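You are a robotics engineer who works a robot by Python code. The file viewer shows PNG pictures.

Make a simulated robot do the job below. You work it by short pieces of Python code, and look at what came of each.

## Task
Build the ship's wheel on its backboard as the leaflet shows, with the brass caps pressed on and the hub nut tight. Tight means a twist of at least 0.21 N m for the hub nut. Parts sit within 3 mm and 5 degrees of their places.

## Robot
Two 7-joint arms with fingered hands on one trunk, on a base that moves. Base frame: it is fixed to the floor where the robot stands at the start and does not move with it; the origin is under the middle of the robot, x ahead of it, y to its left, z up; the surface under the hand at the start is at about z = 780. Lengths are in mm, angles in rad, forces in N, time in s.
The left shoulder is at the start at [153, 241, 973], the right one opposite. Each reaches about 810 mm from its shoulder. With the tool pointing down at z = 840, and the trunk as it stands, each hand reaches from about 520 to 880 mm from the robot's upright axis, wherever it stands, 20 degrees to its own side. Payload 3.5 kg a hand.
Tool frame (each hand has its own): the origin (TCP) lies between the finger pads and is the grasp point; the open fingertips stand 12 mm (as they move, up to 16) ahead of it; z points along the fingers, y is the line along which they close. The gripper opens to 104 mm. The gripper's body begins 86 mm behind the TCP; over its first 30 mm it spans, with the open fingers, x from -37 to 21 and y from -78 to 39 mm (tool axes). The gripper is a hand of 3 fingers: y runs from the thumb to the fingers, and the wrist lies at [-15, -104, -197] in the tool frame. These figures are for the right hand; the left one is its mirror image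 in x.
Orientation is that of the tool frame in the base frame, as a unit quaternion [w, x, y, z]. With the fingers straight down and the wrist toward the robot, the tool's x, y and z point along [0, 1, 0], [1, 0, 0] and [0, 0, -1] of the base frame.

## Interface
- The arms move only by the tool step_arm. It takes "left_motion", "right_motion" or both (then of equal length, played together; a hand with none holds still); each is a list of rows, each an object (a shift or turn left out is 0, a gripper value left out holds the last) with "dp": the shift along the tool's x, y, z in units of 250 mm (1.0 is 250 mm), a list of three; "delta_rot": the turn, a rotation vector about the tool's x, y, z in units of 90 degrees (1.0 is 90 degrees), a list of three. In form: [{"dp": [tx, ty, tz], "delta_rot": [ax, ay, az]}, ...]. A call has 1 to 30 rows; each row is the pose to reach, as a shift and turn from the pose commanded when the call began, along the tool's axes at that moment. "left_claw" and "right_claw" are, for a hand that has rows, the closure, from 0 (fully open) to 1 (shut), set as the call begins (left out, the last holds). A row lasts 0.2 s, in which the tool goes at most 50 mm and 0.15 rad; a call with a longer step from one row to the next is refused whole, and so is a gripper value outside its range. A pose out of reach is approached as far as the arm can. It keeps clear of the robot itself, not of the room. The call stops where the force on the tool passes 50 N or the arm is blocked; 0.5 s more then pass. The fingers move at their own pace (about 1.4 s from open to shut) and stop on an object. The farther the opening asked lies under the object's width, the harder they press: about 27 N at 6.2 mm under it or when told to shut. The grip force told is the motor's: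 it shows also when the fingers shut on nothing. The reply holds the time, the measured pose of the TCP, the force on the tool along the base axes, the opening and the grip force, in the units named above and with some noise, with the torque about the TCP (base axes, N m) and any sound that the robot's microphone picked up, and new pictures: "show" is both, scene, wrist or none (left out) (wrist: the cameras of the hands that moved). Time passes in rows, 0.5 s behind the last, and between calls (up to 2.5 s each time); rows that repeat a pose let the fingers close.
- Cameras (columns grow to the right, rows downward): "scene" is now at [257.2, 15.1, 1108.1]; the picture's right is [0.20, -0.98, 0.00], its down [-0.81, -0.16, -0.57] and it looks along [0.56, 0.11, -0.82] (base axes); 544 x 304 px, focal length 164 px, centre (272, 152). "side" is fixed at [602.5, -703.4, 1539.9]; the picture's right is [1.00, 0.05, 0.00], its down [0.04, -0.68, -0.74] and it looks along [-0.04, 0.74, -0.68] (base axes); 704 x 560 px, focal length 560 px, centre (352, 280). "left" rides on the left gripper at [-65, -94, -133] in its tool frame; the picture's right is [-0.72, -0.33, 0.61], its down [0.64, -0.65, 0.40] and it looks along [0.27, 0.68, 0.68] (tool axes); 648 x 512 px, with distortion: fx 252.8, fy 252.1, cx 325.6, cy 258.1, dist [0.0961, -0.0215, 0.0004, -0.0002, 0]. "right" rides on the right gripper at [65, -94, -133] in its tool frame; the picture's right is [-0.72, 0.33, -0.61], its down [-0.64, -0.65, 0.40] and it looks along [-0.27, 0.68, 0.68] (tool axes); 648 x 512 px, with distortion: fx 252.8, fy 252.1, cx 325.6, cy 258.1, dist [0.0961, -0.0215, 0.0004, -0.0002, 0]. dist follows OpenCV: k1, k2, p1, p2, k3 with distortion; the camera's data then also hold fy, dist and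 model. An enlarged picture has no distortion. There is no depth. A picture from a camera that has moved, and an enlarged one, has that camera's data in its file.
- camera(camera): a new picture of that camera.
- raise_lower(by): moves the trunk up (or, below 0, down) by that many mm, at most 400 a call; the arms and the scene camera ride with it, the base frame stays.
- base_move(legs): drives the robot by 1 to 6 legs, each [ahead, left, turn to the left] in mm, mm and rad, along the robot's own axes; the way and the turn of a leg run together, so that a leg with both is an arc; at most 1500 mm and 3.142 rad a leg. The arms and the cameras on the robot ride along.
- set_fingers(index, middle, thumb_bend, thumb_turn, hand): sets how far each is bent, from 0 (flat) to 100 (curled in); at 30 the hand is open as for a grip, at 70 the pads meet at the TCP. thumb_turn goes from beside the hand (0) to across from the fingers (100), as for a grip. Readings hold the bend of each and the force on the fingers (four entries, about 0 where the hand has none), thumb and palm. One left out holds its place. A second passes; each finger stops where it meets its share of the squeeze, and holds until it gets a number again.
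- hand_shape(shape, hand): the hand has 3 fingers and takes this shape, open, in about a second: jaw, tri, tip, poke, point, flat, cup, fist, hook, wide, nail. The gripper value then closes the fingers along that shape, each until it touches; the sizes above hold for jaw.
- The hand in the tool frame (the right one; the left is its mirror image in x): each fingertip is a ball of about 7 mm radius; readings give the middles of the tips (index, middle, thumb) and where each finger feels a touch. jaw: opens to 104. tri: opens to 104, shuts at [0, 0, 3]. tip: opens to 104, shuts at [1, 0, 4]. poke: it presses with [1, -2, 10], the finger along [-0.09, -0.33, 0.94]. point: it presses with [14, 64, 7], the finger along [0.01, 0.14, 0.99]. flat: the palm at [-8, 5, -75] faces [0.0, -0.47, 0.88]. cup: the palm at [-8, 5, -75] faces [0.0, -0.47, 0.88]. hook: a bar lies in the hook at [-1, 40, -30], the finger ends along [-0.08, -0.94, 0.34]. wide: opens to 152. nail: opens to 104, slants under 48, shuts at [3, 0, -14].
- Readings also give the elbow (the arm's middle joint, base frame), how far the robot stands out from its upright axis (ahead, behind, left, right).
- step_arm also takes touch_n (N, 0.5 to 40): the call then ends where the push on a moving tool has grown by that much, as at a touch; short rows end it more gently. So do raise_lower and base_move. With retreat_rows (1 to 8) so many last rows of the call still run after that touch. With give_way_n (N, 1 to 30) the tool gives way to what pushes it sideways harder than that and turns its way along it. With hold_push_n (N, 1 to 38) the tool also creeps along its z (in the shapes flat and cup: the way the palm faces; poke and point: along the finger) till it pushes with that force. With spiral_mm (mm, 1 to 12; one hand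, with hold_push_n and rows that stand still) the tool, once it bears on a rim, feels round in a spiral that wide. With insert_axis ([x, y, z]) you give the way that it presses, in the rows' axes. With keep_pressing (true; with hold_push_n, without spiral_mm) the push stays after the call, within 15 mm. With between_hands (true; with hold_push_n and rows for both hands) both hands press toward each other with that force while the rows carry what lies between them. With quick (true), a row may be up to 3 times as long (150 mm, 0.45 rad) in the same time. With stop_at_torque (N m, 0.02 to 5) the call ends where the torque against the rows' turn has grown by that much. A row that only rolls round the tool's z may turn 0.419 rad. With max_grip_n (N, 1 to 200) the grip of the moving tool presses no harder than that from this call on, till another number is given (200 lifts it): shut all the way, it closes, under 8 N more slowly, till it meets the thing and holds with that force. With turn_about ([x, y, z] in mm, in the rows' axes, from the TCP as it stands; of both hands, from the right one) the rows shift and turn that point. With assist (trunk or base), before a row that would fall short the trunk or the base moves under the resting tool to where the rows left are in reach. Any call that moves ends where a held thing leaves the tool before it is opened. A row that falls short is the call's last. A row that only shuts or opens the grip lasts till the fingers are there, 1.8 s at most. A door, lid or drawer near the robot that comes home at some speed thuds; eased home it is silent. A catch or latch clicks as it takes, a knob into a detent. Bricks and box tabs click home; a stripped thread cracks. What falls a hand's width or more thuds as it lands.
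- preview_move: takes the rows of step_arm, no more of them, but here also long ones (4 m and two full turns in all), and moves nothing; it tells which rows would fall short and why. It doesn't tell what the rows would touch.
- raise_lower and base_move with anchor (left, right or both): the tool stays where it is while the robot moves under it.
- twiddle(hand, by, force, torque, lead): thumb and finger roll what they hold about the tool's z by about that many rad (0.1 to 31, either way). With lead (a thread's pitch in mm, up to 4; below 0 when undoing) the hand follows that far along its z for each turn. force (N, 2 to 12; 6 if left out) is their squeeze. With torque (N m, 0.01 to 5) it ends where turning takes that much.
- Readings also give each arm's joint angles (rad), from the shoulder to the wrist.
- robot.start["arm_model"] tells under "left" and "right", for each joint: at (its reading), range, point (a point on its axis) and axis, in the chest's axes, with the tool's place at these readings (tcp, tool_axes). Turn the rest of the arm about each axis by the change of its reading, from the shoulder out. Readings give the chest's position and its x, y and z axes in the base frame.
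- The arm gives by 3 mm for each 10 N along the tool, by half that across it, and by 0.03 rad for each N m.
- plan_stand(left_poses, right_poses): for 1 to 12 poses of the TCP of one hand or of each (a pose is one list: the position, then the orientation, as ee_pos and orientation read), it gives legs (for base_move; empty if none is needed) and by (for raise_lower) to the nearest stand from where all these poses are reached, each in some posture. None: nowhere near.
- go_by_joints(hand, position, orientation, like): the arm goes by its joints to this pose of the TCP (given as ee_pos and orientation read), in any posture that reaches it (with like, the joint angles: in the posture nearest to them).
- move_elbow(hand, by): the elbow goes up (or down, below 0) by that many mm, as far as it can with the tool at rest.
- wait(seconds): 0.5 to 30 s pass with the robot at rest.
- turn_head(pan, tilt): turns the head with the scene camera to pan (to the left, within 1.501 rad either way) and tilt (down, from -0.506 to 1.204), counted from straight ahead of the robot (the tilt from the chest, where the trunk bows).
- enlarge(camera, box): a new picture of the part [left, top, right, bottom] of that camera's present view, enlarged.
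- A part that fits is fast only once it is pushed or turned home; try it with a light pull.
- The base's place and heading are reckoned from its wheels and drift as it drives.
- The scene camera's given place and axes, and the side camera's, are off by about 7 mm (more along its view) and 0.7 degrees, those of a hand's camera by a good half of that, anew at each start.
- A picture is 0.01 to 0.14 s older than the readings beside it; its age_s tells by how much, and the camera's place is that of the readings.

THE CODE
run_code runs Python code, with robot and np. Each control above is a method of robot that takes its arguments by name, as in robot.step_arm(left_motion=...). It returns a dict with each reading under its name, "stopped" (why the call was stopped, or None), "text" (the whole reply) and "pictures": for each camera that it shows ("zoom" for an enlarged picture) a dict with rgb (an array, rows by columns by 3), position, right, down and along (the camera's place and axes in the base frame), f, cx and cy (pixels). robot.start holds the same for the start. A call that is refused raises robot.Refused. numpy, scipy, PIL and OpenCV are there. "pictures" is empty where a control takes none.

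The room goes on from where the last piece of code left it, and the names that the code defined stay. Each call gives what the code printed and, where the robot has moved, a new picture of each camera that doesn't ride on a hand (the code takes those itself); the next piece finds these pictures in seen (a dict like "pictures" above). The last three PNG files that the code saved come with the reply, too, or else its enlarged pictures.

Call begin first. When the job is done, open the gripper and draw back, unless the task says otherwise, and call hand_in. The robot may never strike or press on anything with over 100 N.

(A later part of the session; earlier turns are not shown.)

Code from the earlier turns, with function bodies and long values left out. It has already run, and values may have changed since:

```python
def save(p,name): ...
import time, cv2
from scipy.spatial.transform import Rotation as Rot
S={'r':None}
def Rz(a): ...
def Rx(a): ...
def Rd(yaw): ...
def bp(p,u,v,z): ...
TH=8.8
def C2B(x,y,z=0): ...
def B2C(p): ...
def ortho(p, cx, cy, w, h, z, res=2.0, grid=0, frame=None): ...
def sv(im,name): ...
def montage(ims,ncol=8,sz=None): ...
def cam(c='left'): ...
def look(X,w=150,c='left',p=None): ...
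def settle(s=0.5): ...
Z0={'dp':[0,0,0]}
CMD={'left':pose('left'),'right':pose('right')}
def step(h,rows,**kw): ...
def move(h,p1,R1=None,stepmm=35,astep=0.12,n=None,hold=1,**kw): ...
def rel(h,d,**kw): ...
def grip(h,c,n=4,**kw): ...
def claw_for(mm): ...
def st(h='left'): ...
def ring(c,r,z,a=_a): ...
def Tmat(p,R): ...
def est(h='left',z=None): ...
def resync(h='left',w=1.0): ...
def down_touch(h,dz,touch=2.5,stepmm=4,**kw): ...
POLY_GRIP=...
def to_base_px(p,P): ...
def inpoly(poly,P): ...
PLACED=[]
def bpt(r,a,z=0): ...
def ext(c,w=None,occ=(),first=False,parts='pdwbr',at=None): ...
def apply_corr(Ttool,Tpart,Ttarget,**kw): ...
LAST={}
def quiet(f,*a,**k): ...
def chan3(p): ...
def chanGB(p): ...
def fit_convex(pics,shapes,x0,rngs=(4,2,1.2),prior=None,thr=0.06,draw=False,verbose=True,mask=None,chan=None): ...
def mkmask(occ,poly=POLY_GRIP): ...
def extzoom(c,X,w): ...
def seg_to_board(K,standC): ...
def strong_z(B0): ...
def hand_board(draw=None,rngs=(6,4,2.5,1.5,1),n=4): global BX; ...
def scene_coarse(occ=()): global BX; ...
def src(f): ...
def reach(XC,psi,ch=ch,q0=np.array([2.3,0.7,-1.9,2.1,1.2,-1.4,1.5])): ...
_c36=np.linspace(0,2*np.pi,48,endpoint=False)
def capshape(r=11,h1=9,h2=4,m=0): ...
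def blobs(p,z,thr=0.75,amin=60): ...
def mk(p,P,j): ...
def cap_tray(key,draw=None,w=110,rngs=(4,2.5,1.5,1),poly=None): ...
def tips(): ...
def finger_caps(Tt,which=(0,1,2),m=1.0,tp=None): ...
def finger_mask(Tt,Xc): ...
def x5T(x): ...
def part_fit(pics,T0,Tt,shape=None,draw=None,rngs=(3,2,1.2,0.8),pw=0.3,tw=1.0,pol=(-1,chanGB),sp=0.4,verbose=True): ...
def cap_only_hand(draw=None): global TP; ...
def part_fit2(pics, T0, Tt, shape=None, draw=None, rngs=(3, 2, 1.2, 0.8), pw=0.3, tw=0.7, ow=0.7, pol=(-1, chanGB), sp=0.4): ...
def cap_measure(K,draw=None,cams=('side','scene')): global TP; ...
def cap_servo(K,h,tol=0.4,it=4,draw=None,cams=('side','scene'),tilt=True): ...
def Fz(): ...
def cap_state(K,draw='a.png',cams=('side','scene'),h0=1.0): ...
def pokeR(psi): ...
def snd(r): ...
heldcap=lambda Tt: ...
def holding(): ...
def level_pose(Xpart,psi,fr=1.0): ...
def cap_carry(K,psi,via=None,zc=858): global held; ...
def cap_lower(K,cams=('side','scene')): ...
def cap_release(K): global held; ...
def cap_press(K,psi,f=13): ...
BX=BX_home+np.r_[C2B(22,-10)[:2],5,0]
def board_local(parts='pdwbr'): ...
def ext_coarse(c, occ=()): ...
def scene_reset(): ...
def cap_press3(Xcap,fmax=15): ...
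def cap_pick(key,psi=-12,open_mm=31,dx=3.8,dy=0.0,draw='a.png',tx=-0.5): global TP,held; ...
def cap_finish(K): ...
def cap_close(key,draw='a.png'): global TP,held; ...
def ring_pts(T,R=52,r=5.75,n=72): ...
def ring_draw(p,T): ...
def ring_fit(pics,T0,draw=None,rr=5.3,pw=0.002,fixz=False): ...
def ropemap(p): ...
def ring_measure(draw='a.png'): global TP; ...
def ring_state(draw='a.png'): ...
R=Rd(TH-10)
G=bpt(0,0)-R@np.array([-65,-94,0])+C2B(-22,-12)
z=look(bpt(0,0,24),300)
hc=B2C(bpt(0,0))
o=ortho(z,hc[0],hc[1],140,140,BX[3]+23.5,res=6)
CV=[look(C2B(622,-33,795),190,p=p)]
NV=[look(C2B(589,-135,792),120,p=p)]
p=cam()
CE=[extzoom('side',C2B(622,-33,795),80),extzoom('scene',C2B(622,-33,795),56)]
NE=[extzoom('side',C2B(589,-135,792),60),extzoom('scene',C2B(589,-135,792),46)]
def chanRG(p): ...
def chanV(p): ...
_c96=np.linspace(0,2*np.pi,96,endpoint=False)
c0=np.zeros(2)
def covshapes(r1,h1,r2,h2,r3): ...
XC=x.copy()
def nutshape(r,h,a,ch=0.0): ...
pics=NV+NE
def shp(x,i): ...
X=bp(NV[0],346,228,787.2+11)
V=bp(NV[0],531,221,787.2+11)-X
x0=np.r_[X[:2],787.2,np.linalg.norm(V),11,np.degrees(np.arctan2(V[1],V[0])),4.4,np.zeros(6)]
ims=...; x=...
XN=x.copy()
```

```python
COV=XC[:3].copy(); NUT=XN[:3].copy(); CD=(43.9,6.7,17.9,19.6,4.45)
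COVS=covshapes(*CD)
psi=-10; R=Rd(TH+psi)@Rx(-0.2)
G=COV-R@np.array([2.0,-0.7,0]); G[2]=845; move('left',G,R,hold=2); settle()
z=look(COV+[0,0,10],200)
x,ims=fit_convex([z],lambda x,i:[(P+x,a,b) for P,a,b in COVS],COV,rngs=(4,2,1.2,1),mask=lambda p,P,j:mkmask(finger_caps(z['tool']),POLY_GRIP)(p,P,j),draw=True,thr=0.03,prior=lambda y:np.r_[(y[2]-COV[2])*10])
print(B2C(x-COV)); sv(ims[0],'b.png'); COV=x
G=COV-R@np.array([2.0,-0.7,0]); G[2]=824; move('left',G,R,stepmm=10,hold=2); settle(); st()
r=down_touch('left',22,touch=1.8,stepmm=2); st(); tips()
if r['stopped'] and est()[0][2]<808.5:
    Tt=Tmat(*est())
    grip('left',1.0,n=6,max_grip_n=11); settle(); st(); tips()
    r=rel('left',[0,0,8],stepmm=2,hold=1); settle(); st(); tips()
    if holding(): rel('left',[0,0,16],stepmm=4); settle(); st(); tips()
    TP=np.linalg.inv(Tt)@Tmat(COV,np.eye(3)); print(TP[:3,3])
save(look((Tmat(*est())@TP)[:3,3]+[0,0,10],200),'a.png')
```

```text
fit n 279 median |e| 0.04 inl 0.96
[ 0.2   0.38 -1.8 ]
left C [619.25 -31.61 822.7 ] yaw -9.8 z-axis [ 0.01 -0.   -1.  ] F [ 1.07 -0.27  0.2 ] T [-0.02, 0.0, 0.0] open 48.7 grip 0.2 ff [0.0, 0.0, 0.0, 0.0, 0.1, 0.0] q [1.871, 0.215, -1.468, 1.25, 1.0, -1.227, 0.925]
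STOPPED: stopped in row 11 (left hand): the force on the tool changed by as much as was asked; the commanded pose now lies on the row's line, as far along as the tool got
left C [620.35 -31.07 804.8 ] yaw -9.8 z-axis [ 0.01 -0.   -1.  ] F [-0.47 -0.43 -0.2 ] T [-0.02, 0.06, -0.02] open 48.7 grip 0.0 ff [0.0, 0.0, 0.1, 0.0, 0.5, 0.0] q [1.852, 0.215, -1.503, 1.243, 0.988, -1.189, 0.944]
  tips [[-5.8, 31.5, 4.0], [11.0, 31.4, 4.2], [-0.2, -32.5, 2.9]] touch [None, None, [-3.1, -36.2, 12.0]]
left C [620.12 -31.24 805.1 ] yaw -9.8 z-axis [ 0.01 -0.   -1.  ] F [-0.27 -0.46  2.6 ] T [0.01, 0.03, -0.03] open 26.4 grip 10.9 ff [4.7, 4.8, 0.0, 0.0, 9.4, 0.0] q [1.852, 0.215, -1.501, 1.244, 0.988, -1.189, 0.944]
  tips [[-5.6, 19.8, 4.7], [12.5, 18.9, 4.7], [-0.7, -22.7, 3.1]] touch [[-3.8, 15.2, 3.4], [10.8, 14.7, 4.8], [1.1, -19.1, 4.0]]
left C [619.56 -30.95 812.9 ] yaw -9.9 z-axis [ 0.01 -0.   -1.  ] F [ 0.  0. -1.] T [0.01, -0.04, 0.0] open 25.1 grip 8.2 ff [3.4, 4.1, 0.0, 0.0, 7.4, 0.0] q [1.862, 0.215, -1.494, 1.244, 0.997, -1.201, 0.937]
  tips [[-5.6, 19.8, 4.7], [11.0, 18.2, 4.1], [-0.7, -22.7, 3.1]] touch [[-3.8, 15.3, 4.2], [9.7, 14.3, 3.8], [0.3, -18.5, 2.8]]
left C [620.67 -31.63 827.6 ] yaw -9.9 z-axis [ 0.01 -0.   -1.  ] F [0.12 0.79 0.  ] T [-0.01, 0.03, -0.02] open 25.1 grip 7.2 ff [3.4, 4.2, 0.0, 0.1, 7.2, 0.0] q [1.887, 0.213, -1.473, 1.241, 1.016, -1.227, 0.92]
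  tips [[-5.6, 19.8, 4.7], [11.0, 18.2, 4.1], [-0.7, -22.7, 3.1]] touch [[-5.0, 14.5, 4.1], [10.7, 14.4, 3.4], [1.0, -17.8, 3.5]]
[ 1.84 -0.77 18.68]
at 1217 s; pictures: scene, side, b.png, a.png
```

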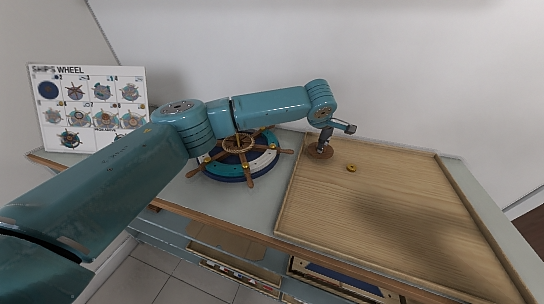

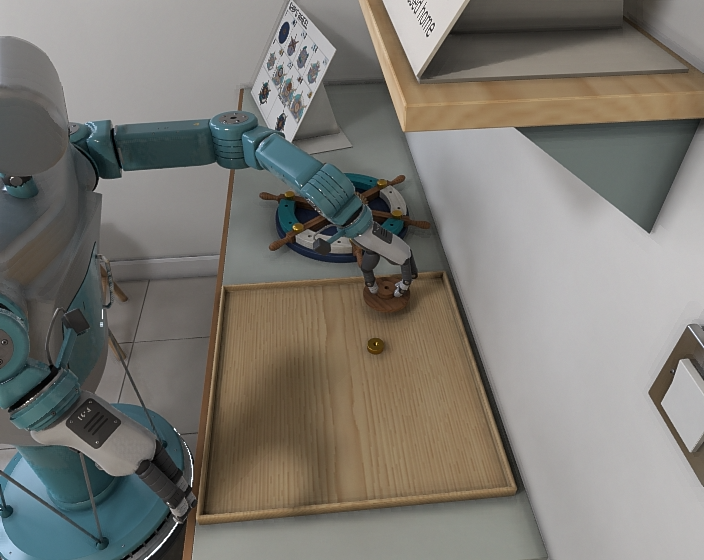

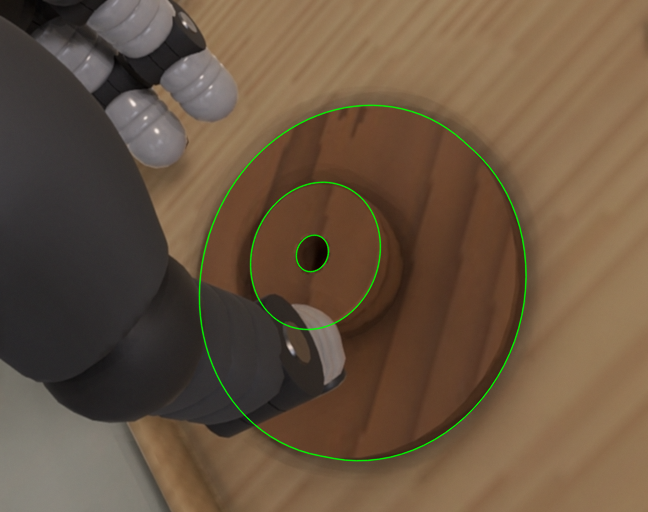

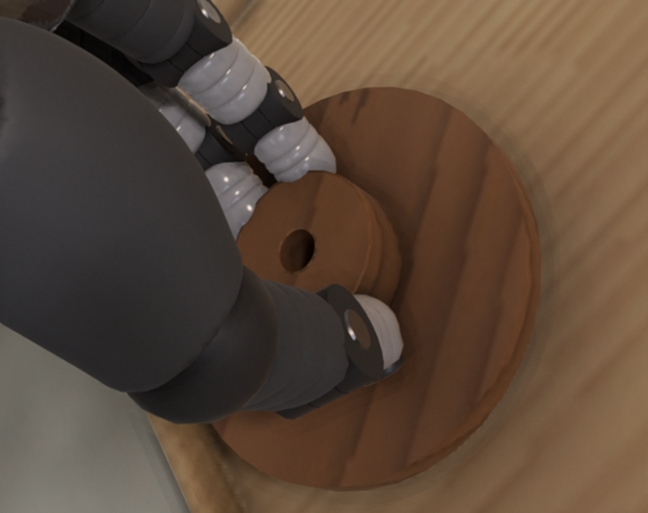

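```python
def multi_fit(pics,T0,Tt,shapes,hc,draw=None,rngs=(3,2,1.2,0.8),pw=0.3,tw=0.7,ow=0.7,thr=0.04,occ=()):
    n=T0[:3,2]; x0=np.r_[T0[:3,3],-n[1]*20,n[0]*20,0,0,0]
    def shp(x,i):
        T=x5T(x); return [(P@T[:3,:3].T+T[:3,3]+(0 if pics[i].get('ext') else x[5:]),a,b) for P,a,b in shapes]
    fc=finger_caps(Tt); m1=mkmask(fc+list(occ),None); m2=mkmask(fc[4:]+list(occ),None)
    def mask(p,P,j): return m1(p,P,j) if p.get('ext') else m2(p,P,j)&~inpoly(POLY_GRIP,to_base_px(p,P))|(m2(p,P,j)&hc)
    x,ims=fit_convex(pics,shp,x0,rngs=rngs,mask=mask,thr=thr,draw=bool(draw),verbose=False,prior=lambda y:np.r_[(y-x0)[:3]*pw,(y-x0)[3:5]*tw,y[5:]*ow])
    if draw: sv(montage(ims,2),draw)
    LAST['sd']=np.sqrt(np.diag(LAST['cov']))*0.3; LAST['off']=x[5:]
    return x5T(x)
z=look((Tmat(*est())@TP)[:3,3]+[0,0,10],200); Tt=z['tool']
T=multi_fit([z],Tt@TP,Tt,COVS,True,'b.png',ow=100); TP=np.linalg.inv(Tt)@T; print(TP[:3,3],np.degrees(TP[:2,2]),LAST['sd'])
COVO=np.vstack([ring(c0,46,-1,_c36),ring(c0,46,8,_c36),ring(c0,20,22,_c36)])
held=lambda Tt:COVO@(Tt@TP)[:3,:3].T+(Tt@TP)[:3,3]
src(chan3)
COVS2=[(COVS[0][0],(1,chan3),1.0),COVS[1],COVS[2]]
def cover_measure(draw='a.png'):
    global TP
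    Tt=Tmat(*est()); X=(Tt@TP)[:3,3]+[0,0,8]; z=look(X,200); Tt=z['tool']; es=[]
    for c in ('side','scene'):
        quiet(ext,c,occ=[held(Tt)],parts='pbr'); es.append(extzoom(c,X,118 if c=='side' else 92))
    T=multi_fit([z]+es,Tt@TP,Tt,COVS2,True,draw); TP=np.linalg.inv(Tt)@T
    e=T[:3,3]-bpt(0,0,23.2); print('  cover off seat',B2C(e),'tilt',np.degrees(B2C(T[:3,2])[:2]),'sd',LAST['sd'][:5],'hoff',B2C(LAST['off']))
    return Tt,T,e
p=CMD['left'][0]; move('left',[p[0],p[1],890],stepmm=12,hold=0)
p_,R_=level_pose(bpt(0,0,72),-10); move('left',p_,R_,stepmm=20); settle(); st(); tips()
Tt,T,e=cover_measure()
```

```text
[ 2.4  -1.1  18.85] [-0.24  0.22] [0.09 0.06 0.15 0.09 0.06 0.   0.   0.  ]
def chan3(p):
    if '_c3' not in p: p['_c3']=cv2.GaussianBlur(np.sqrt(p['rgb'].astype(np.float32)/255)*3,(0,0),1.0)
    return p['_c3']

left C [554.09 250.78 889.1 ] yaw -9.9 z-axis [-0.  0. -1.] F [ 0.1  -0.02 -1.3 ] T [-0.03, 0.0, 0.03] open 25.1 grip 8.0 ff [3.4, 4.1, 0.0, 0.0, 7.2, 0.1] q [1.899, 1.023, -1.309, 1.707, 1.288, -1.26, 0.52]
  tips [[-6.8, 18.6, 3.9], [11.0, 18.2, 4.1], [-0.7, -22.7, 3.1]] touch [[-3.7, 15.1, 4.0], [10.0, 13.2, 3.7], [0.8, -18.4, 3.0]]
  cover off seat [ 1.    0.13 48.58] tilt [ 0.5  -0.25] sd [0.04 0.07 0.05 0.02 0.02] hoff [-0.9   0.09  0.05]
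at 1222 s; pictures: scene, side, b.png, a.png
```

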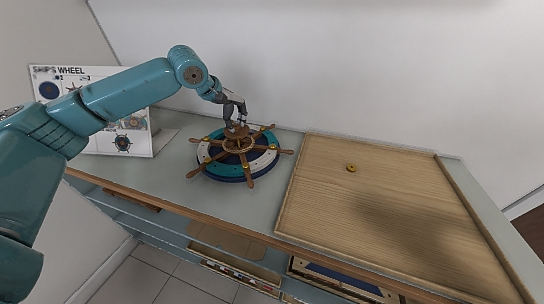

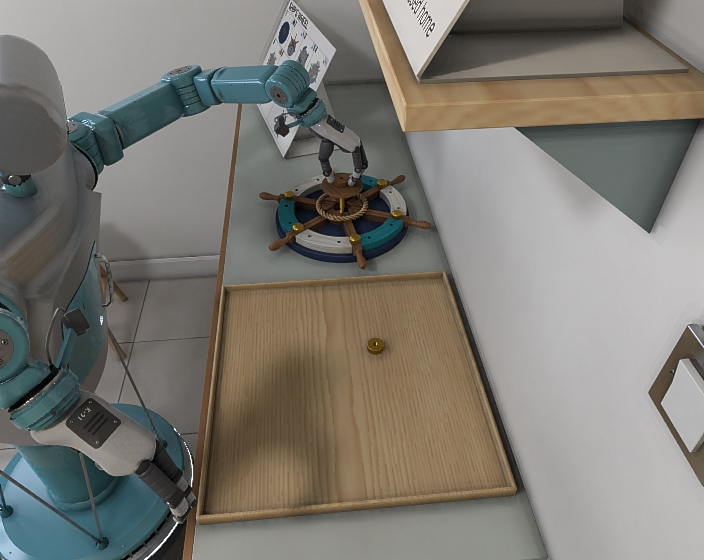

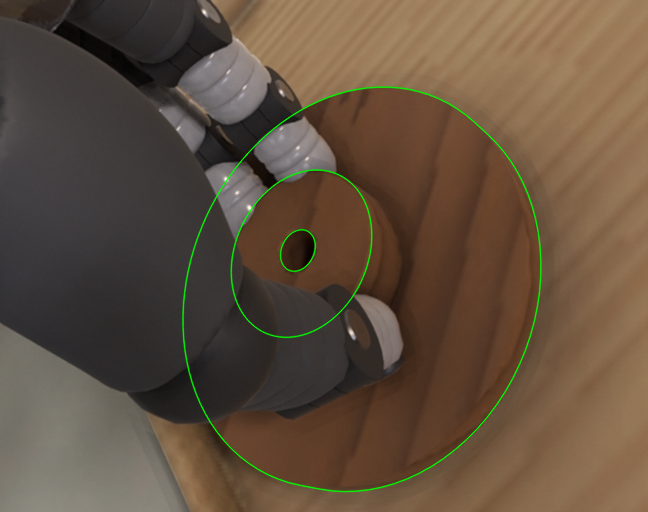

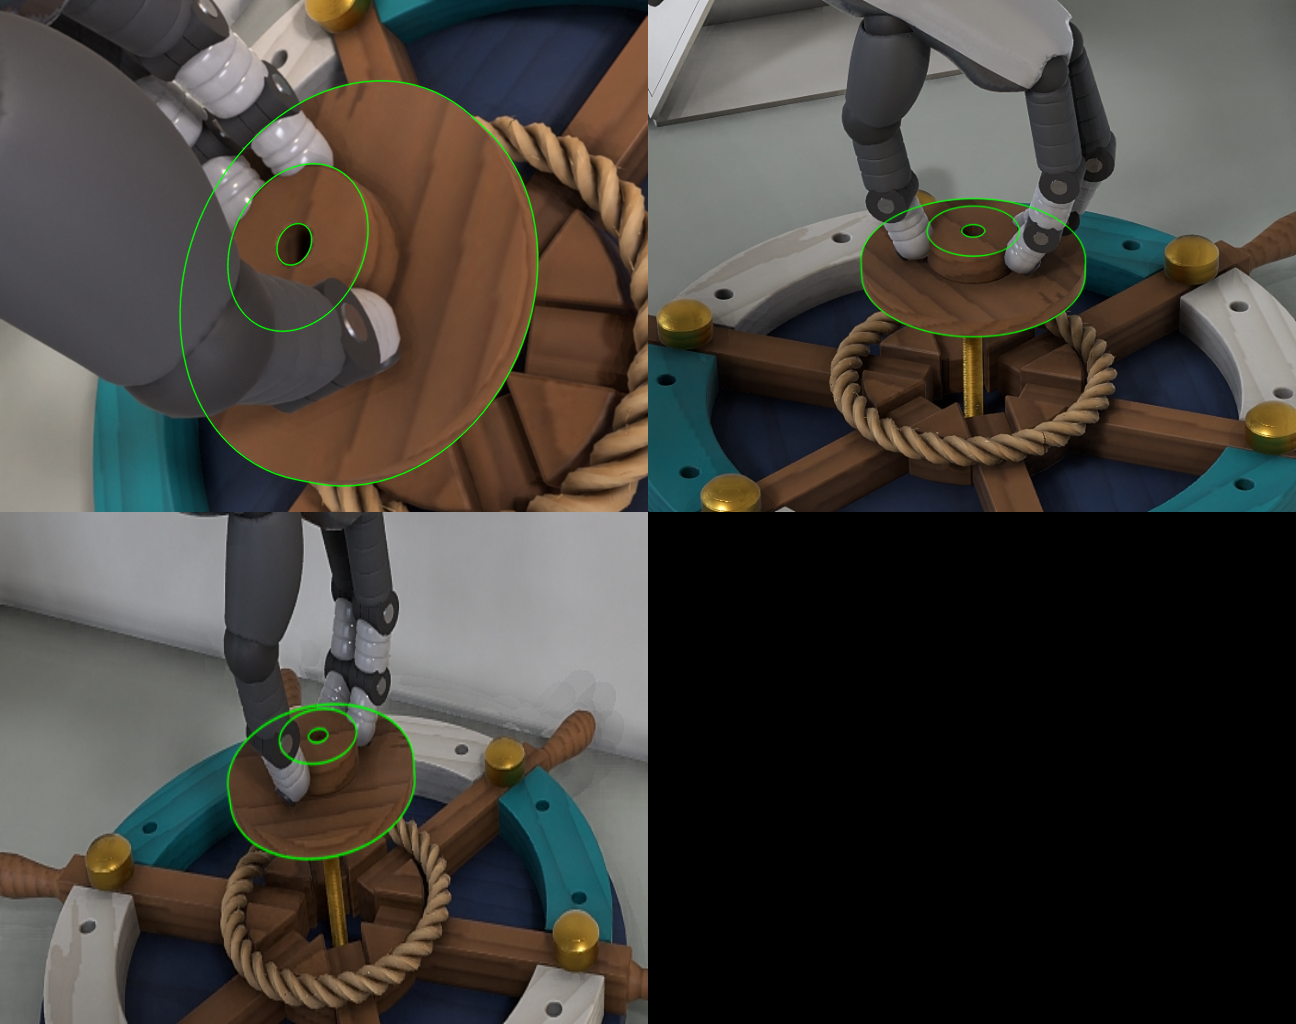

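```python
def gservo(meas,h,tol=0.35,it=6,ttol=0.8,ztol=0.9):
    for i in range(it+1):
        Tt,T,e=meas(); e=e-[0,0,h]; n=T[:3,2]; ta=np.degrees(np.hypot(n[0],n[1]))
        if np.hypot(*e[:2])<tol and abs(e[2])<ztol and ta<ttol: return True
        if i==it: return False
        D=Rot.from_rotvec(np.cross(n,[0,0,1.])*(0.7 if ta>ttol*0.6 else 0)).as_matrix(); g=0.85 if np.hypot(*e[:2])>1.2 else 0.6
        apply_corr(Tt,T,Tmat(T[:3,3]-e*[g,g,0.9],D@T[:3,:3]),hold=1); settle()
ok=gservo(cover_measure,35.0); print(ok)
if ok:
    for i in range(7):
        r=rel('left',[0,0,-1.5],hold=1); settle(); Tt,T,e=cover_measure(); F=B2C(S['r']['left_mean force']); print('   F',F,S['r']['left_finger forces'])
        if F[2]>1.8: break
        if e[2]>32.6 and np.hypot(*e[:2])>0.5: move('left',CMD['left'][0]-[e[0]*0.5,e[1]*0.5,0],hold=1)
```

```text
cover off seat [ 1.01  0.15 48.56] tilt [ 0.49 -0.26] sd [0.04 0.07 0.05 0.02 0.02] hoff [-0.91  0.05  0.08]
  cover off seat [ 0.6  -0.47 35.86] tilt [0.18 0.15] sd [0.04 0.08 0.05 0.02 0.03] hoff [-1.19 -0.24  0.77]
  cover off seat [ 0.25  0.37 35.74] tilt [0.17 0.1 ] sd [0.04 0.08 0.06 0.02 0.03] hoff [-0.89 -0.43 -0.49]
  cover off seat [ 0.24  0.44 34.53] tilt [0.15 0.13] sd [0.04 0.08 0.06 0.02 0.03] hoff [-0.89 -0.93  0.79]
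  cover off seat [ 0.26  0.53 35.42] tilt [0.13 0.09] sd [0.04 0.07 0.05 0.02 0.02] hoff [-0.35  0.07  0.21]
  cover off seat [-0.01 -0.16 35.23] tilt [0.16 0.14] sd [0.04 0.07 0.05 0.02 0.02] hoff [-0.72 -0.44  0.13]
True
  cover off seat [ 0.03 -0.11 33.59] tilt [0.14 0.2 ] sd [0.04 0.08 0.05 0.02 0.03] hoff [-1.26  0.45 -0.07]
   F [-0.13  0.06 -0.48] [3.4, 4.0, 0.1, 0.0, 7.2, 0.0]
  cover off seat [ 0.1  -0.14 31.97] tilt [0.16 0.15] sd [0.04 0.08 0.05 0.02 0.02] hoff [-1.05 -0.77 -0.2 ]
   F [ 0.29  0.23 -0.58] [3.4, 4.1, 0.0, 0.0, 7.1, 0.0]
  cover off seat [ 0.09 -0.1  30.78] tilt [0.11 0.15] sd [0.04 0.08 0.05 0.02 0.02] hoff [-0.92 -0.31 -0.09]
   F [-0.08 -0.04 -0.46] [3.4, 4.2, 0.1, 0.0, 7.1, 0.0]
  cover off seat [ 0.14 -0.12 29.13] tilt [0.15 0.16] sd [0.04 0.07 0.05 0.02 0.02] hoff [-0.97 -0.2   0.09]
   F [ 0.1   0.14 -0.26] [3.4, 4.3, 0.1, 0.0, 7.1, 0.1]
  cover off seat [ 0.16 -0.08 27.96] tilt [0.15 0.12] sd [0.04 0.07 0.05 0.02 0.02] hoff [-0.4  -0.66 -0.43]
   F [ 0.28 -0.22 -0.41] [3.4, 4.1, 0.0, 0.0, 7.1, 0.0]
  cover off seat [ 0.23  0.04 26.32] tilt [0.16 0.07] sd [0.04 0.07 0.05 0.02 0.02] hoff [-0.34 -0.12 -0.61]
   F [-0.23 -0.47 -0.74] [3.4, 4.1, 0.0, 0.0, 7.2, 0.1]
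  cover off seat [ 0.28 -0.03 24.69] tilt [0.22 0.09] sd [0.04 0.07 0.05 0.02 0.02] hoff [-0.35 -0.61 -0.45]
   F [ 0.07  0.52 -0.26] [3.4, 4.1, 0.1, 0.1, 7.2, 0.0]
at 1235 s; pictures: scene, side, a.png
```

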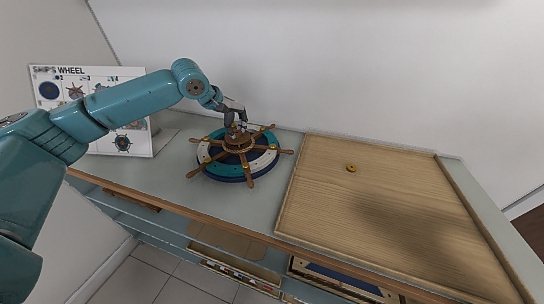

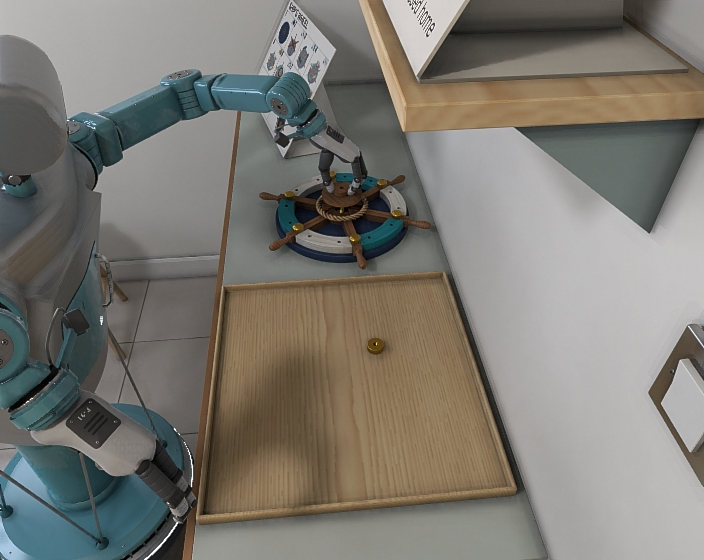

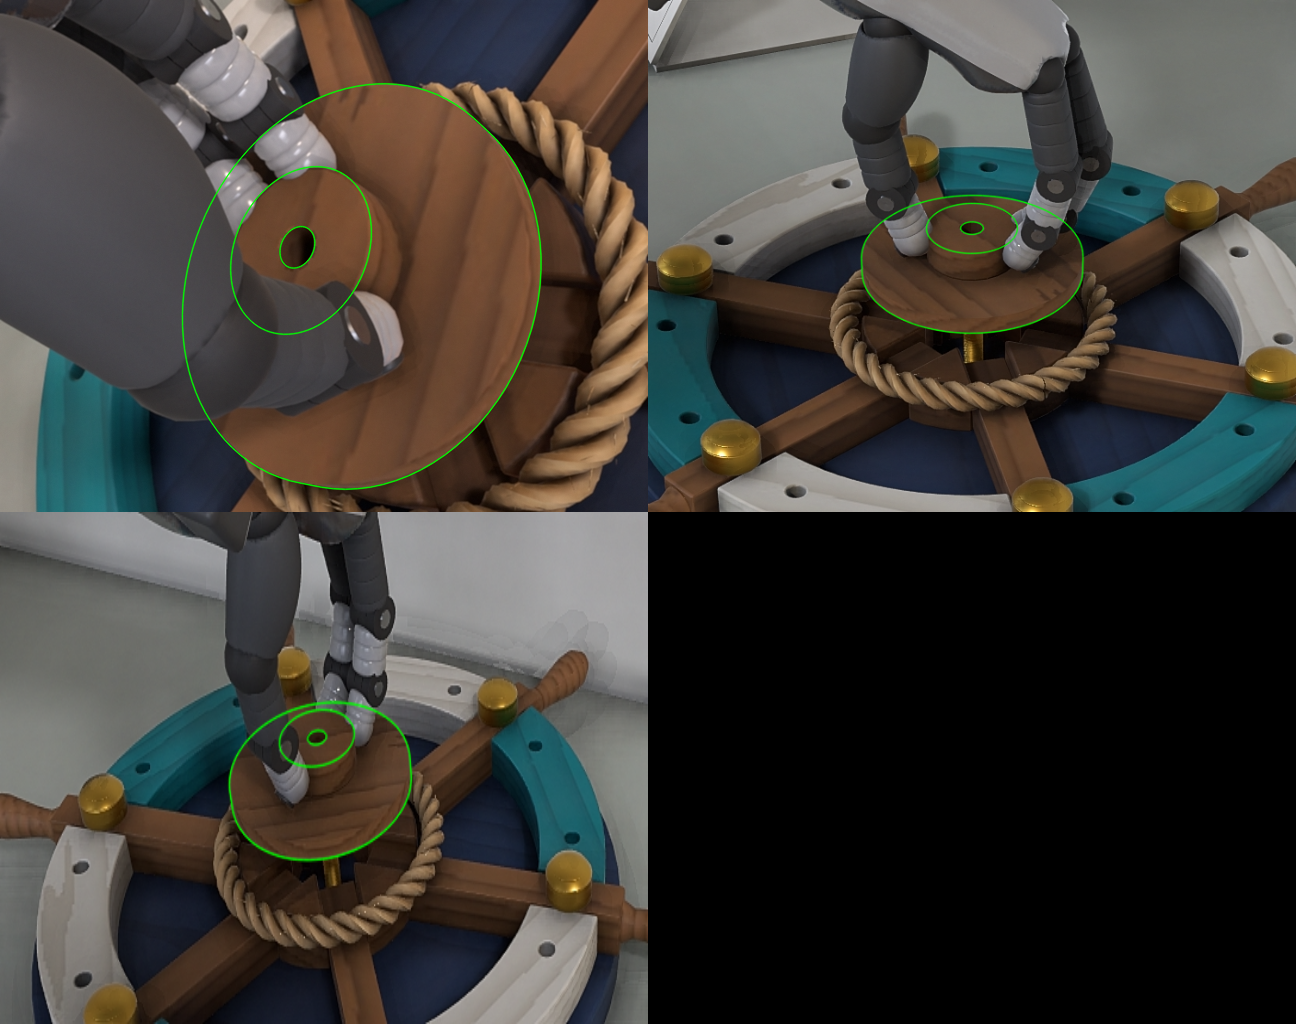

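```python
r=down_touch('left',28,touch=3,stepmm=1.5); snd(r); settle(); st(); tips()
Tt,T,e=cover_measure()
```

```text
STOPPED: stopped in row 19 (left hand): the force on the tool changed by as much as was asked; the commanded pose now lies on the row's line, as far along as the tool got
left C [552.91 250.36 841.5 ] yaw -10.4 z-axis [ 0.   -0.01 -1.  ] F [-0.45  0.37  0.3 ] T [-0.03, -0.02, 0.0] open 26.5 grip 7.9 ff [3.9, 4.8, 0.0, 0.0, 7.4, 0.0] q [1.852, 1.058, -1.386, 1.747, 1.244, -1.138, 0.553]
  tips [[-5.6, 18.6, 2.8], [11.0, 18.2, 4.1], [0.6, -23.1, 2.4]] touch [[-4.5, 15.4, 4.4], [9.2, 14.0, 4.1], [1.0, -17.6, 1.9]]
  cover off seat [ 0.02 -0.83  1.09] tilt [-0.22 -0.06] sd [0.04 0.1  0.08 0.03 0.03] hoff [-1.34  1.28 -0.45]
at 1239 s; pictures: scene, side, a.png
```

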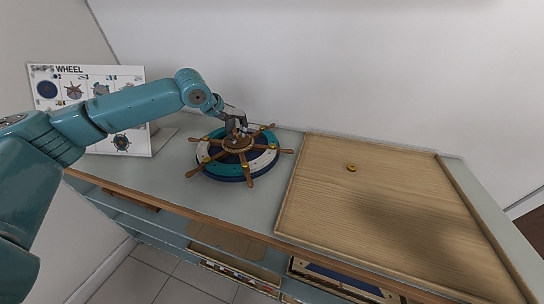

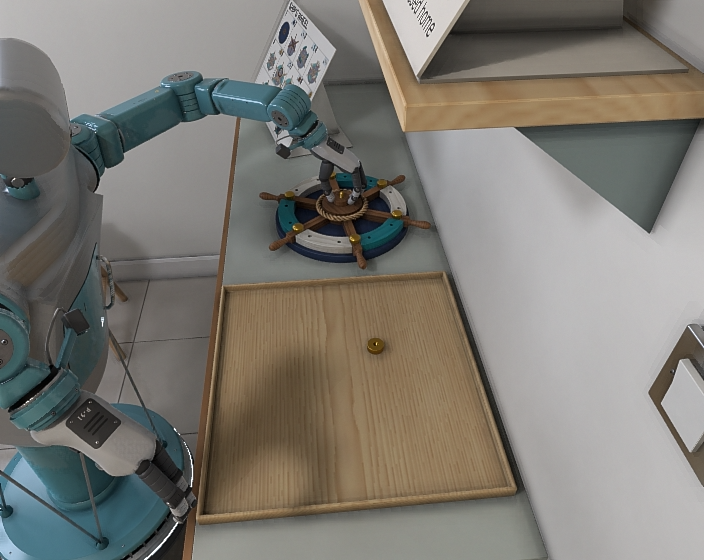

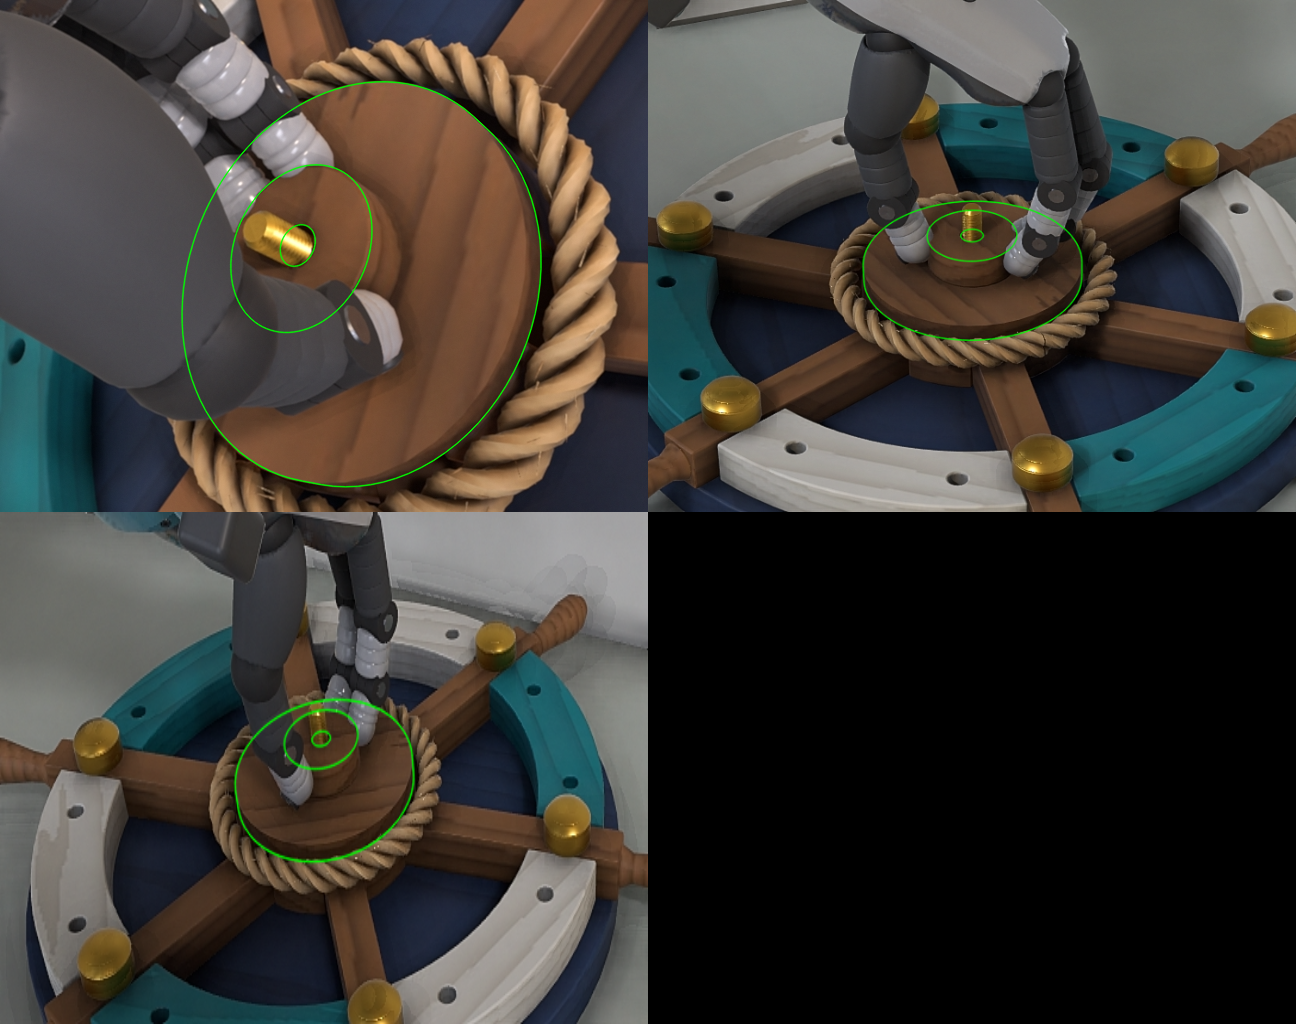

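```python
grip('left',claw_for(50),n=6); rel('left',[0,0,18],stepmm=6,hold=0); settle(); 
zb=look(bpt(0,0,50),60)
rel('left',[0,0,25]); held=None
move('left',CMD['left'][0]+C2B(10,25,0)); settle()
COVO0=COVO+bpt(0,0,23.2)
def cover_state(draw='a.png'):
    X=bpt(0,0,32); z=look(X,200); es=[]
    for c in ('side','scene'):
        quiet(ext,c,occ=[COVO+bpt(0,0,23.2)],parts='pr'); es.append(extzoom(c,X,118 if c=='side' else 92))
    T=multi_fit([z]+es,Tmat(bpt(0,0,23.8),np.eye(3)),z['tool'],[COVS2[0],COVS2[2]],True,draw)
    e=T[:3,3]-bpt(0,0,23.2); print('  cover off seat',B2C(e),'tilt',np.degrees(B2C(T[:3,2])[:2]),'hoff',B2C(LAST['off'])); return T
T=cover_state(); save(zb,'b.png'); print(zb['f']/np.linalg.norm(bpt(0,0,50)-zb['position']))
```

```text
cover off seat [-0.11 -0.8   1.17] tilt [-0.35 -0.12] hoff [-0.22  0.44 -0.95]
14.808468899855391
at 1245 s; pictures: scene, side, a.png, b.png
```

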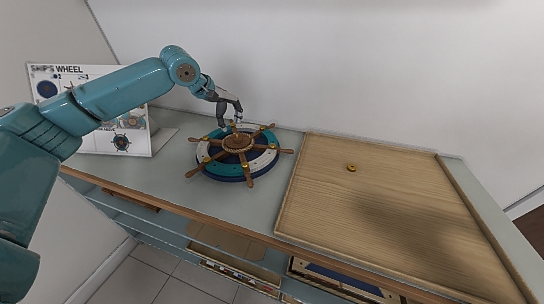

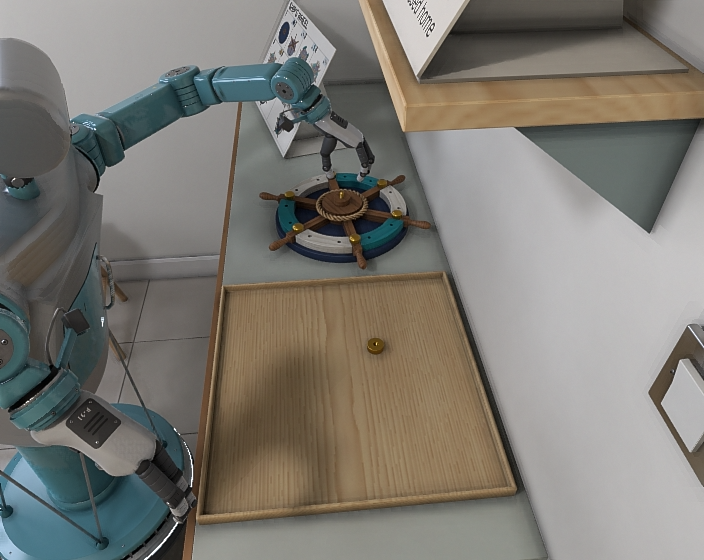

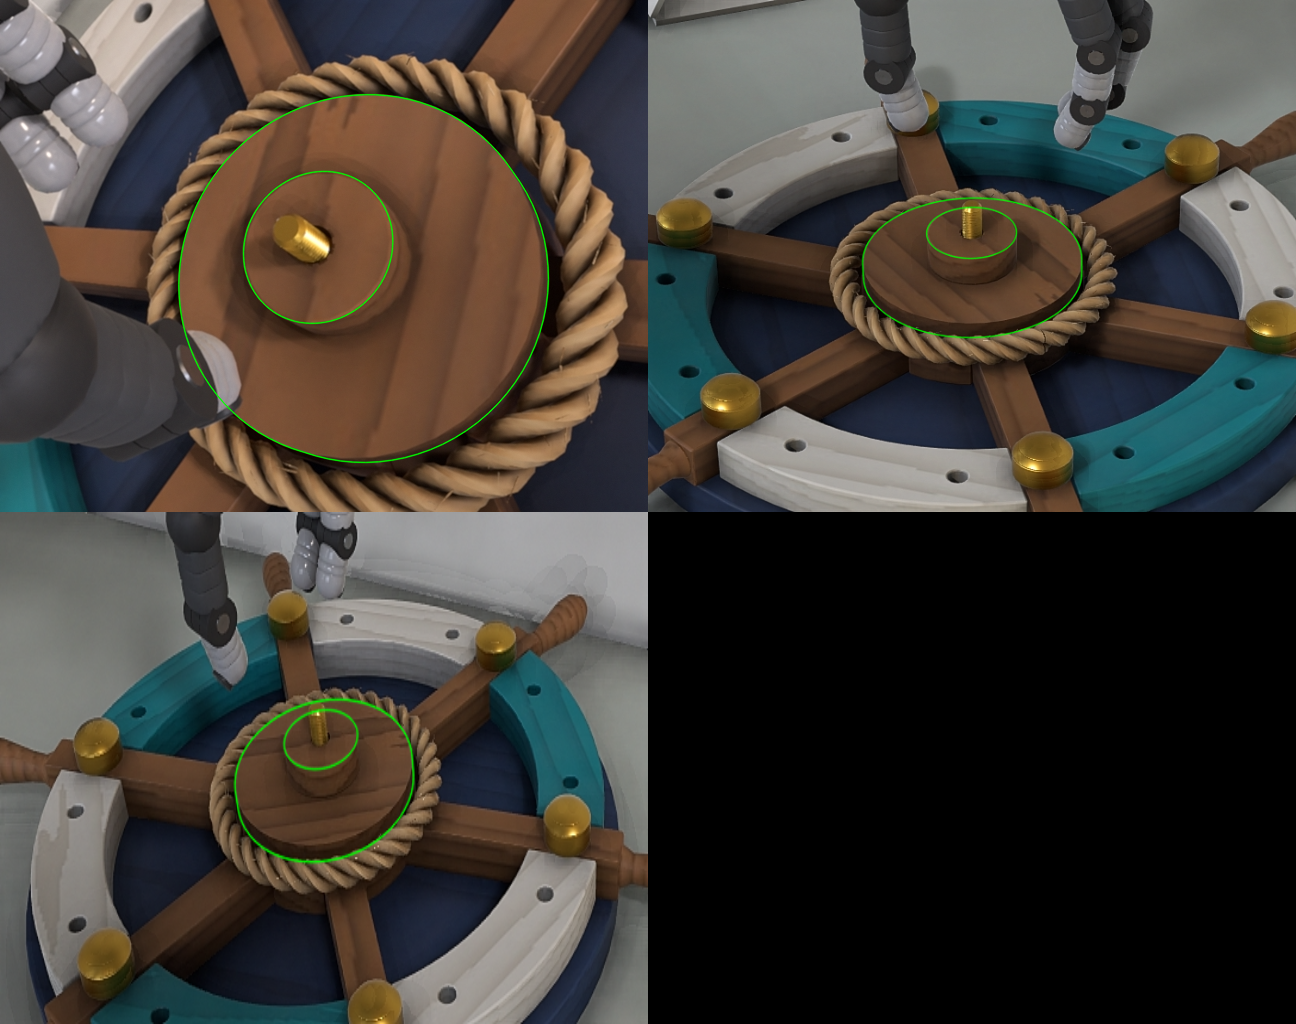

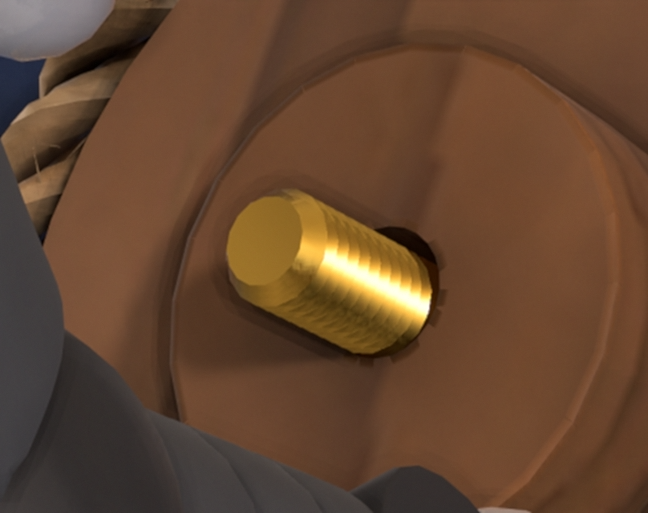

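```python
PLACED.append(('cover',0))
NA=XN[5]; ND=(14.7,10.7,4.26)
def nutshapes(a): return [(nutshape(ND[0],ND[1],a),(-1,chanGB),0.5),(ring(c0,ND[2],ND[1],_c36),(1,chanV),0.3)]
psi=-13.8; R=Rd(TH+psi)@Rx(-0.3)
G=NUT-R@np.array([2.0,0,0]); G[2]=885; move('left',G,R,hold=0); grip('left',claw_for(40),n=4)
G[2]=838; move('left',G,R,hold=2); settle()
z=look(NUT+[0,0,5],130)
x,ims=fit_convex([z],lambda x,i:[(P+x[:3],a,b) for P,a,b in nutshapes(x[3])],np.r_[NUT[:2],787.4,NA],rngs=(4,2,1.2,1),mask=lambda p,P,j:mkmask(finger_caps(z['tool']),POLY_GRIP)(p,P,j),draw=True,thr=0.03,prior=lambda y:np.r_[(y[2]-787.4)*10])
print(B2C(x[:3]-NUT),x[3]); sv(ims[0],'b.png'); NUT=x[:3]; NA=x[3]
G=NUT-R@np.array([2.0,-0.3,0]); G[2]=815; move('left',G,R,stepmm=10,hold=2); settle(); st()
r=down_touch('left',CMD['left'][0][2]-801.5,touch=1.8,stepmm=2.4)
if not r['stopped']:
    r=step('left',[Z0]*6,hold_push_n=4); st(); tips(); Tt=Tmat(*est())
    r=step('left',[Z0]*8,hold_push_n=4,left_claw=1.0,max_grip_n=10); st(); tips()
    CMD['left']=(CMD['left'][0]-[0,0,1.4],CMD['left'][1])
    r=rel('left',[0,0,7],stepmm=2,hold=1); settle(); st(); tips()
    if holding():
        r=rel('left',[0,0,9],stepmm=3,hold=1); settle(1.0); st(); tips(); resync('left',0.5)
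        TP=np.linalg.inv(Tt)@Tmat(NUT,Rz(NA)); print(TP[:3,3])
save(look((Tmat(*est())@TP)[:3,3]+[0,0,5],130),'a.png')
```

```text
fit n 162 median |e| 0.03 inl 0.99
[ 0.07  0.33 -1.23] -140.47603521320016
left C [ 589.46 -137.8   814.2 ] yaw -13.7 z-axis [ 0.01 -0.   -1.  ] F [ 0.02 -0.51 -0.3 ] T [-0.02, -0.02, 0.04] open 39.7 grip 0.1 ff [0.0, 0.0, 0.1, 0.0, 0.0, 0.0] q [1.908, -0.056, -1.548, 1.089, 1.025, -1.201, 1.002]
left C [ 589.7  -137.53  797.4 ] yaw -13.7 z-axis [ 0.01 -0.01 -1.  ] F [-0.47 -0.43  5.5 ] T [0.0, 0.13, -0.01] open 39.7 grip 0.0 ff [0.1, 0.0, 0.0, 0.0, 5.1, 0.0] q [1.876, -0.052, -1.559, 1.093, 0.995, -1.18, 1.016]
  tips [[-6.4, 26.9, 4.2], [10.5, 27.1, 3.5], [-0.3, -27.6, 3.4]] touch [None, None, [-4.1, -31.3, 12.8]]
left C [ 589.67 -137.73  797.5 ] yaw -13.6 z-axis [ 0. -0. -1.] F [-1.41  0.02  4.5 ] T [0.03, 0.08, 0.01] open 19.8 grip 9.8 ff [6.7, 2.9, 0.0, 0.0, 12.3, 0.0] q [1.876, -0.056, -1.557, 1.087, 0.998, -1.18, 1.009]
  tips [[-6.1, 12.8, 4.7], [11.2, 15.4, 3.1], [0.4, -21.0, 3.2]] touch [[-4.3, 11.1, 5.4], [10.3, 11.1, 3.2], [0.3, -18.5, 6.0]]
left C [ 589.21 -136.75  802.5 ] yaw -13.7 z-axis [ 0. -0. -1.] F [ 0.14  0.28 -1.2 ] T [0.0, 0.0, 0.0] open 19.7 grip 7.3 ff [4.1, 2.9, 0.1, 0.0, 6.8, 0.0] q [1.883, -0.054, -1.552, 1.091, 1.0, -1.19, 1.009]
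  tips [[-5.6, 15.1, 4.1], [10.4, 17.6, 3.9], [0.4, -21.0, 3.2]] touch [[-2.6, 11.0, 5.0], [10.2, 11.1, 3.9], [0.7, -15.0, 2.9]]
left C [ 589.12 -136.74  811.8 ] yaw -13.7 z-axis [ 0. -0. -1.] F [-0.81  0.63 -0.1 ] T [0.06, 0.0, -0.03] open 19.7 grip 6.7 ff [4.1, 2.8, 0.0, 0.0, 6.8, 0.1] q [1.897, -0.054, -1.539, 1.091, 1.011, -1.204, 0.998]
  tips [[-5.6, 15.1, 4.1], [10.4, 17.6, 3.9], [0.4, -21.0, 3.2]] touch [[-3.9, 10.9, 4.7], [9.6, 10.8, 4.4], [1.0, -14.7, 2.7]]
[ 1.65 -2.47 10.57]
at 1261 s; pictures: scene, side, b.png, a.png
```

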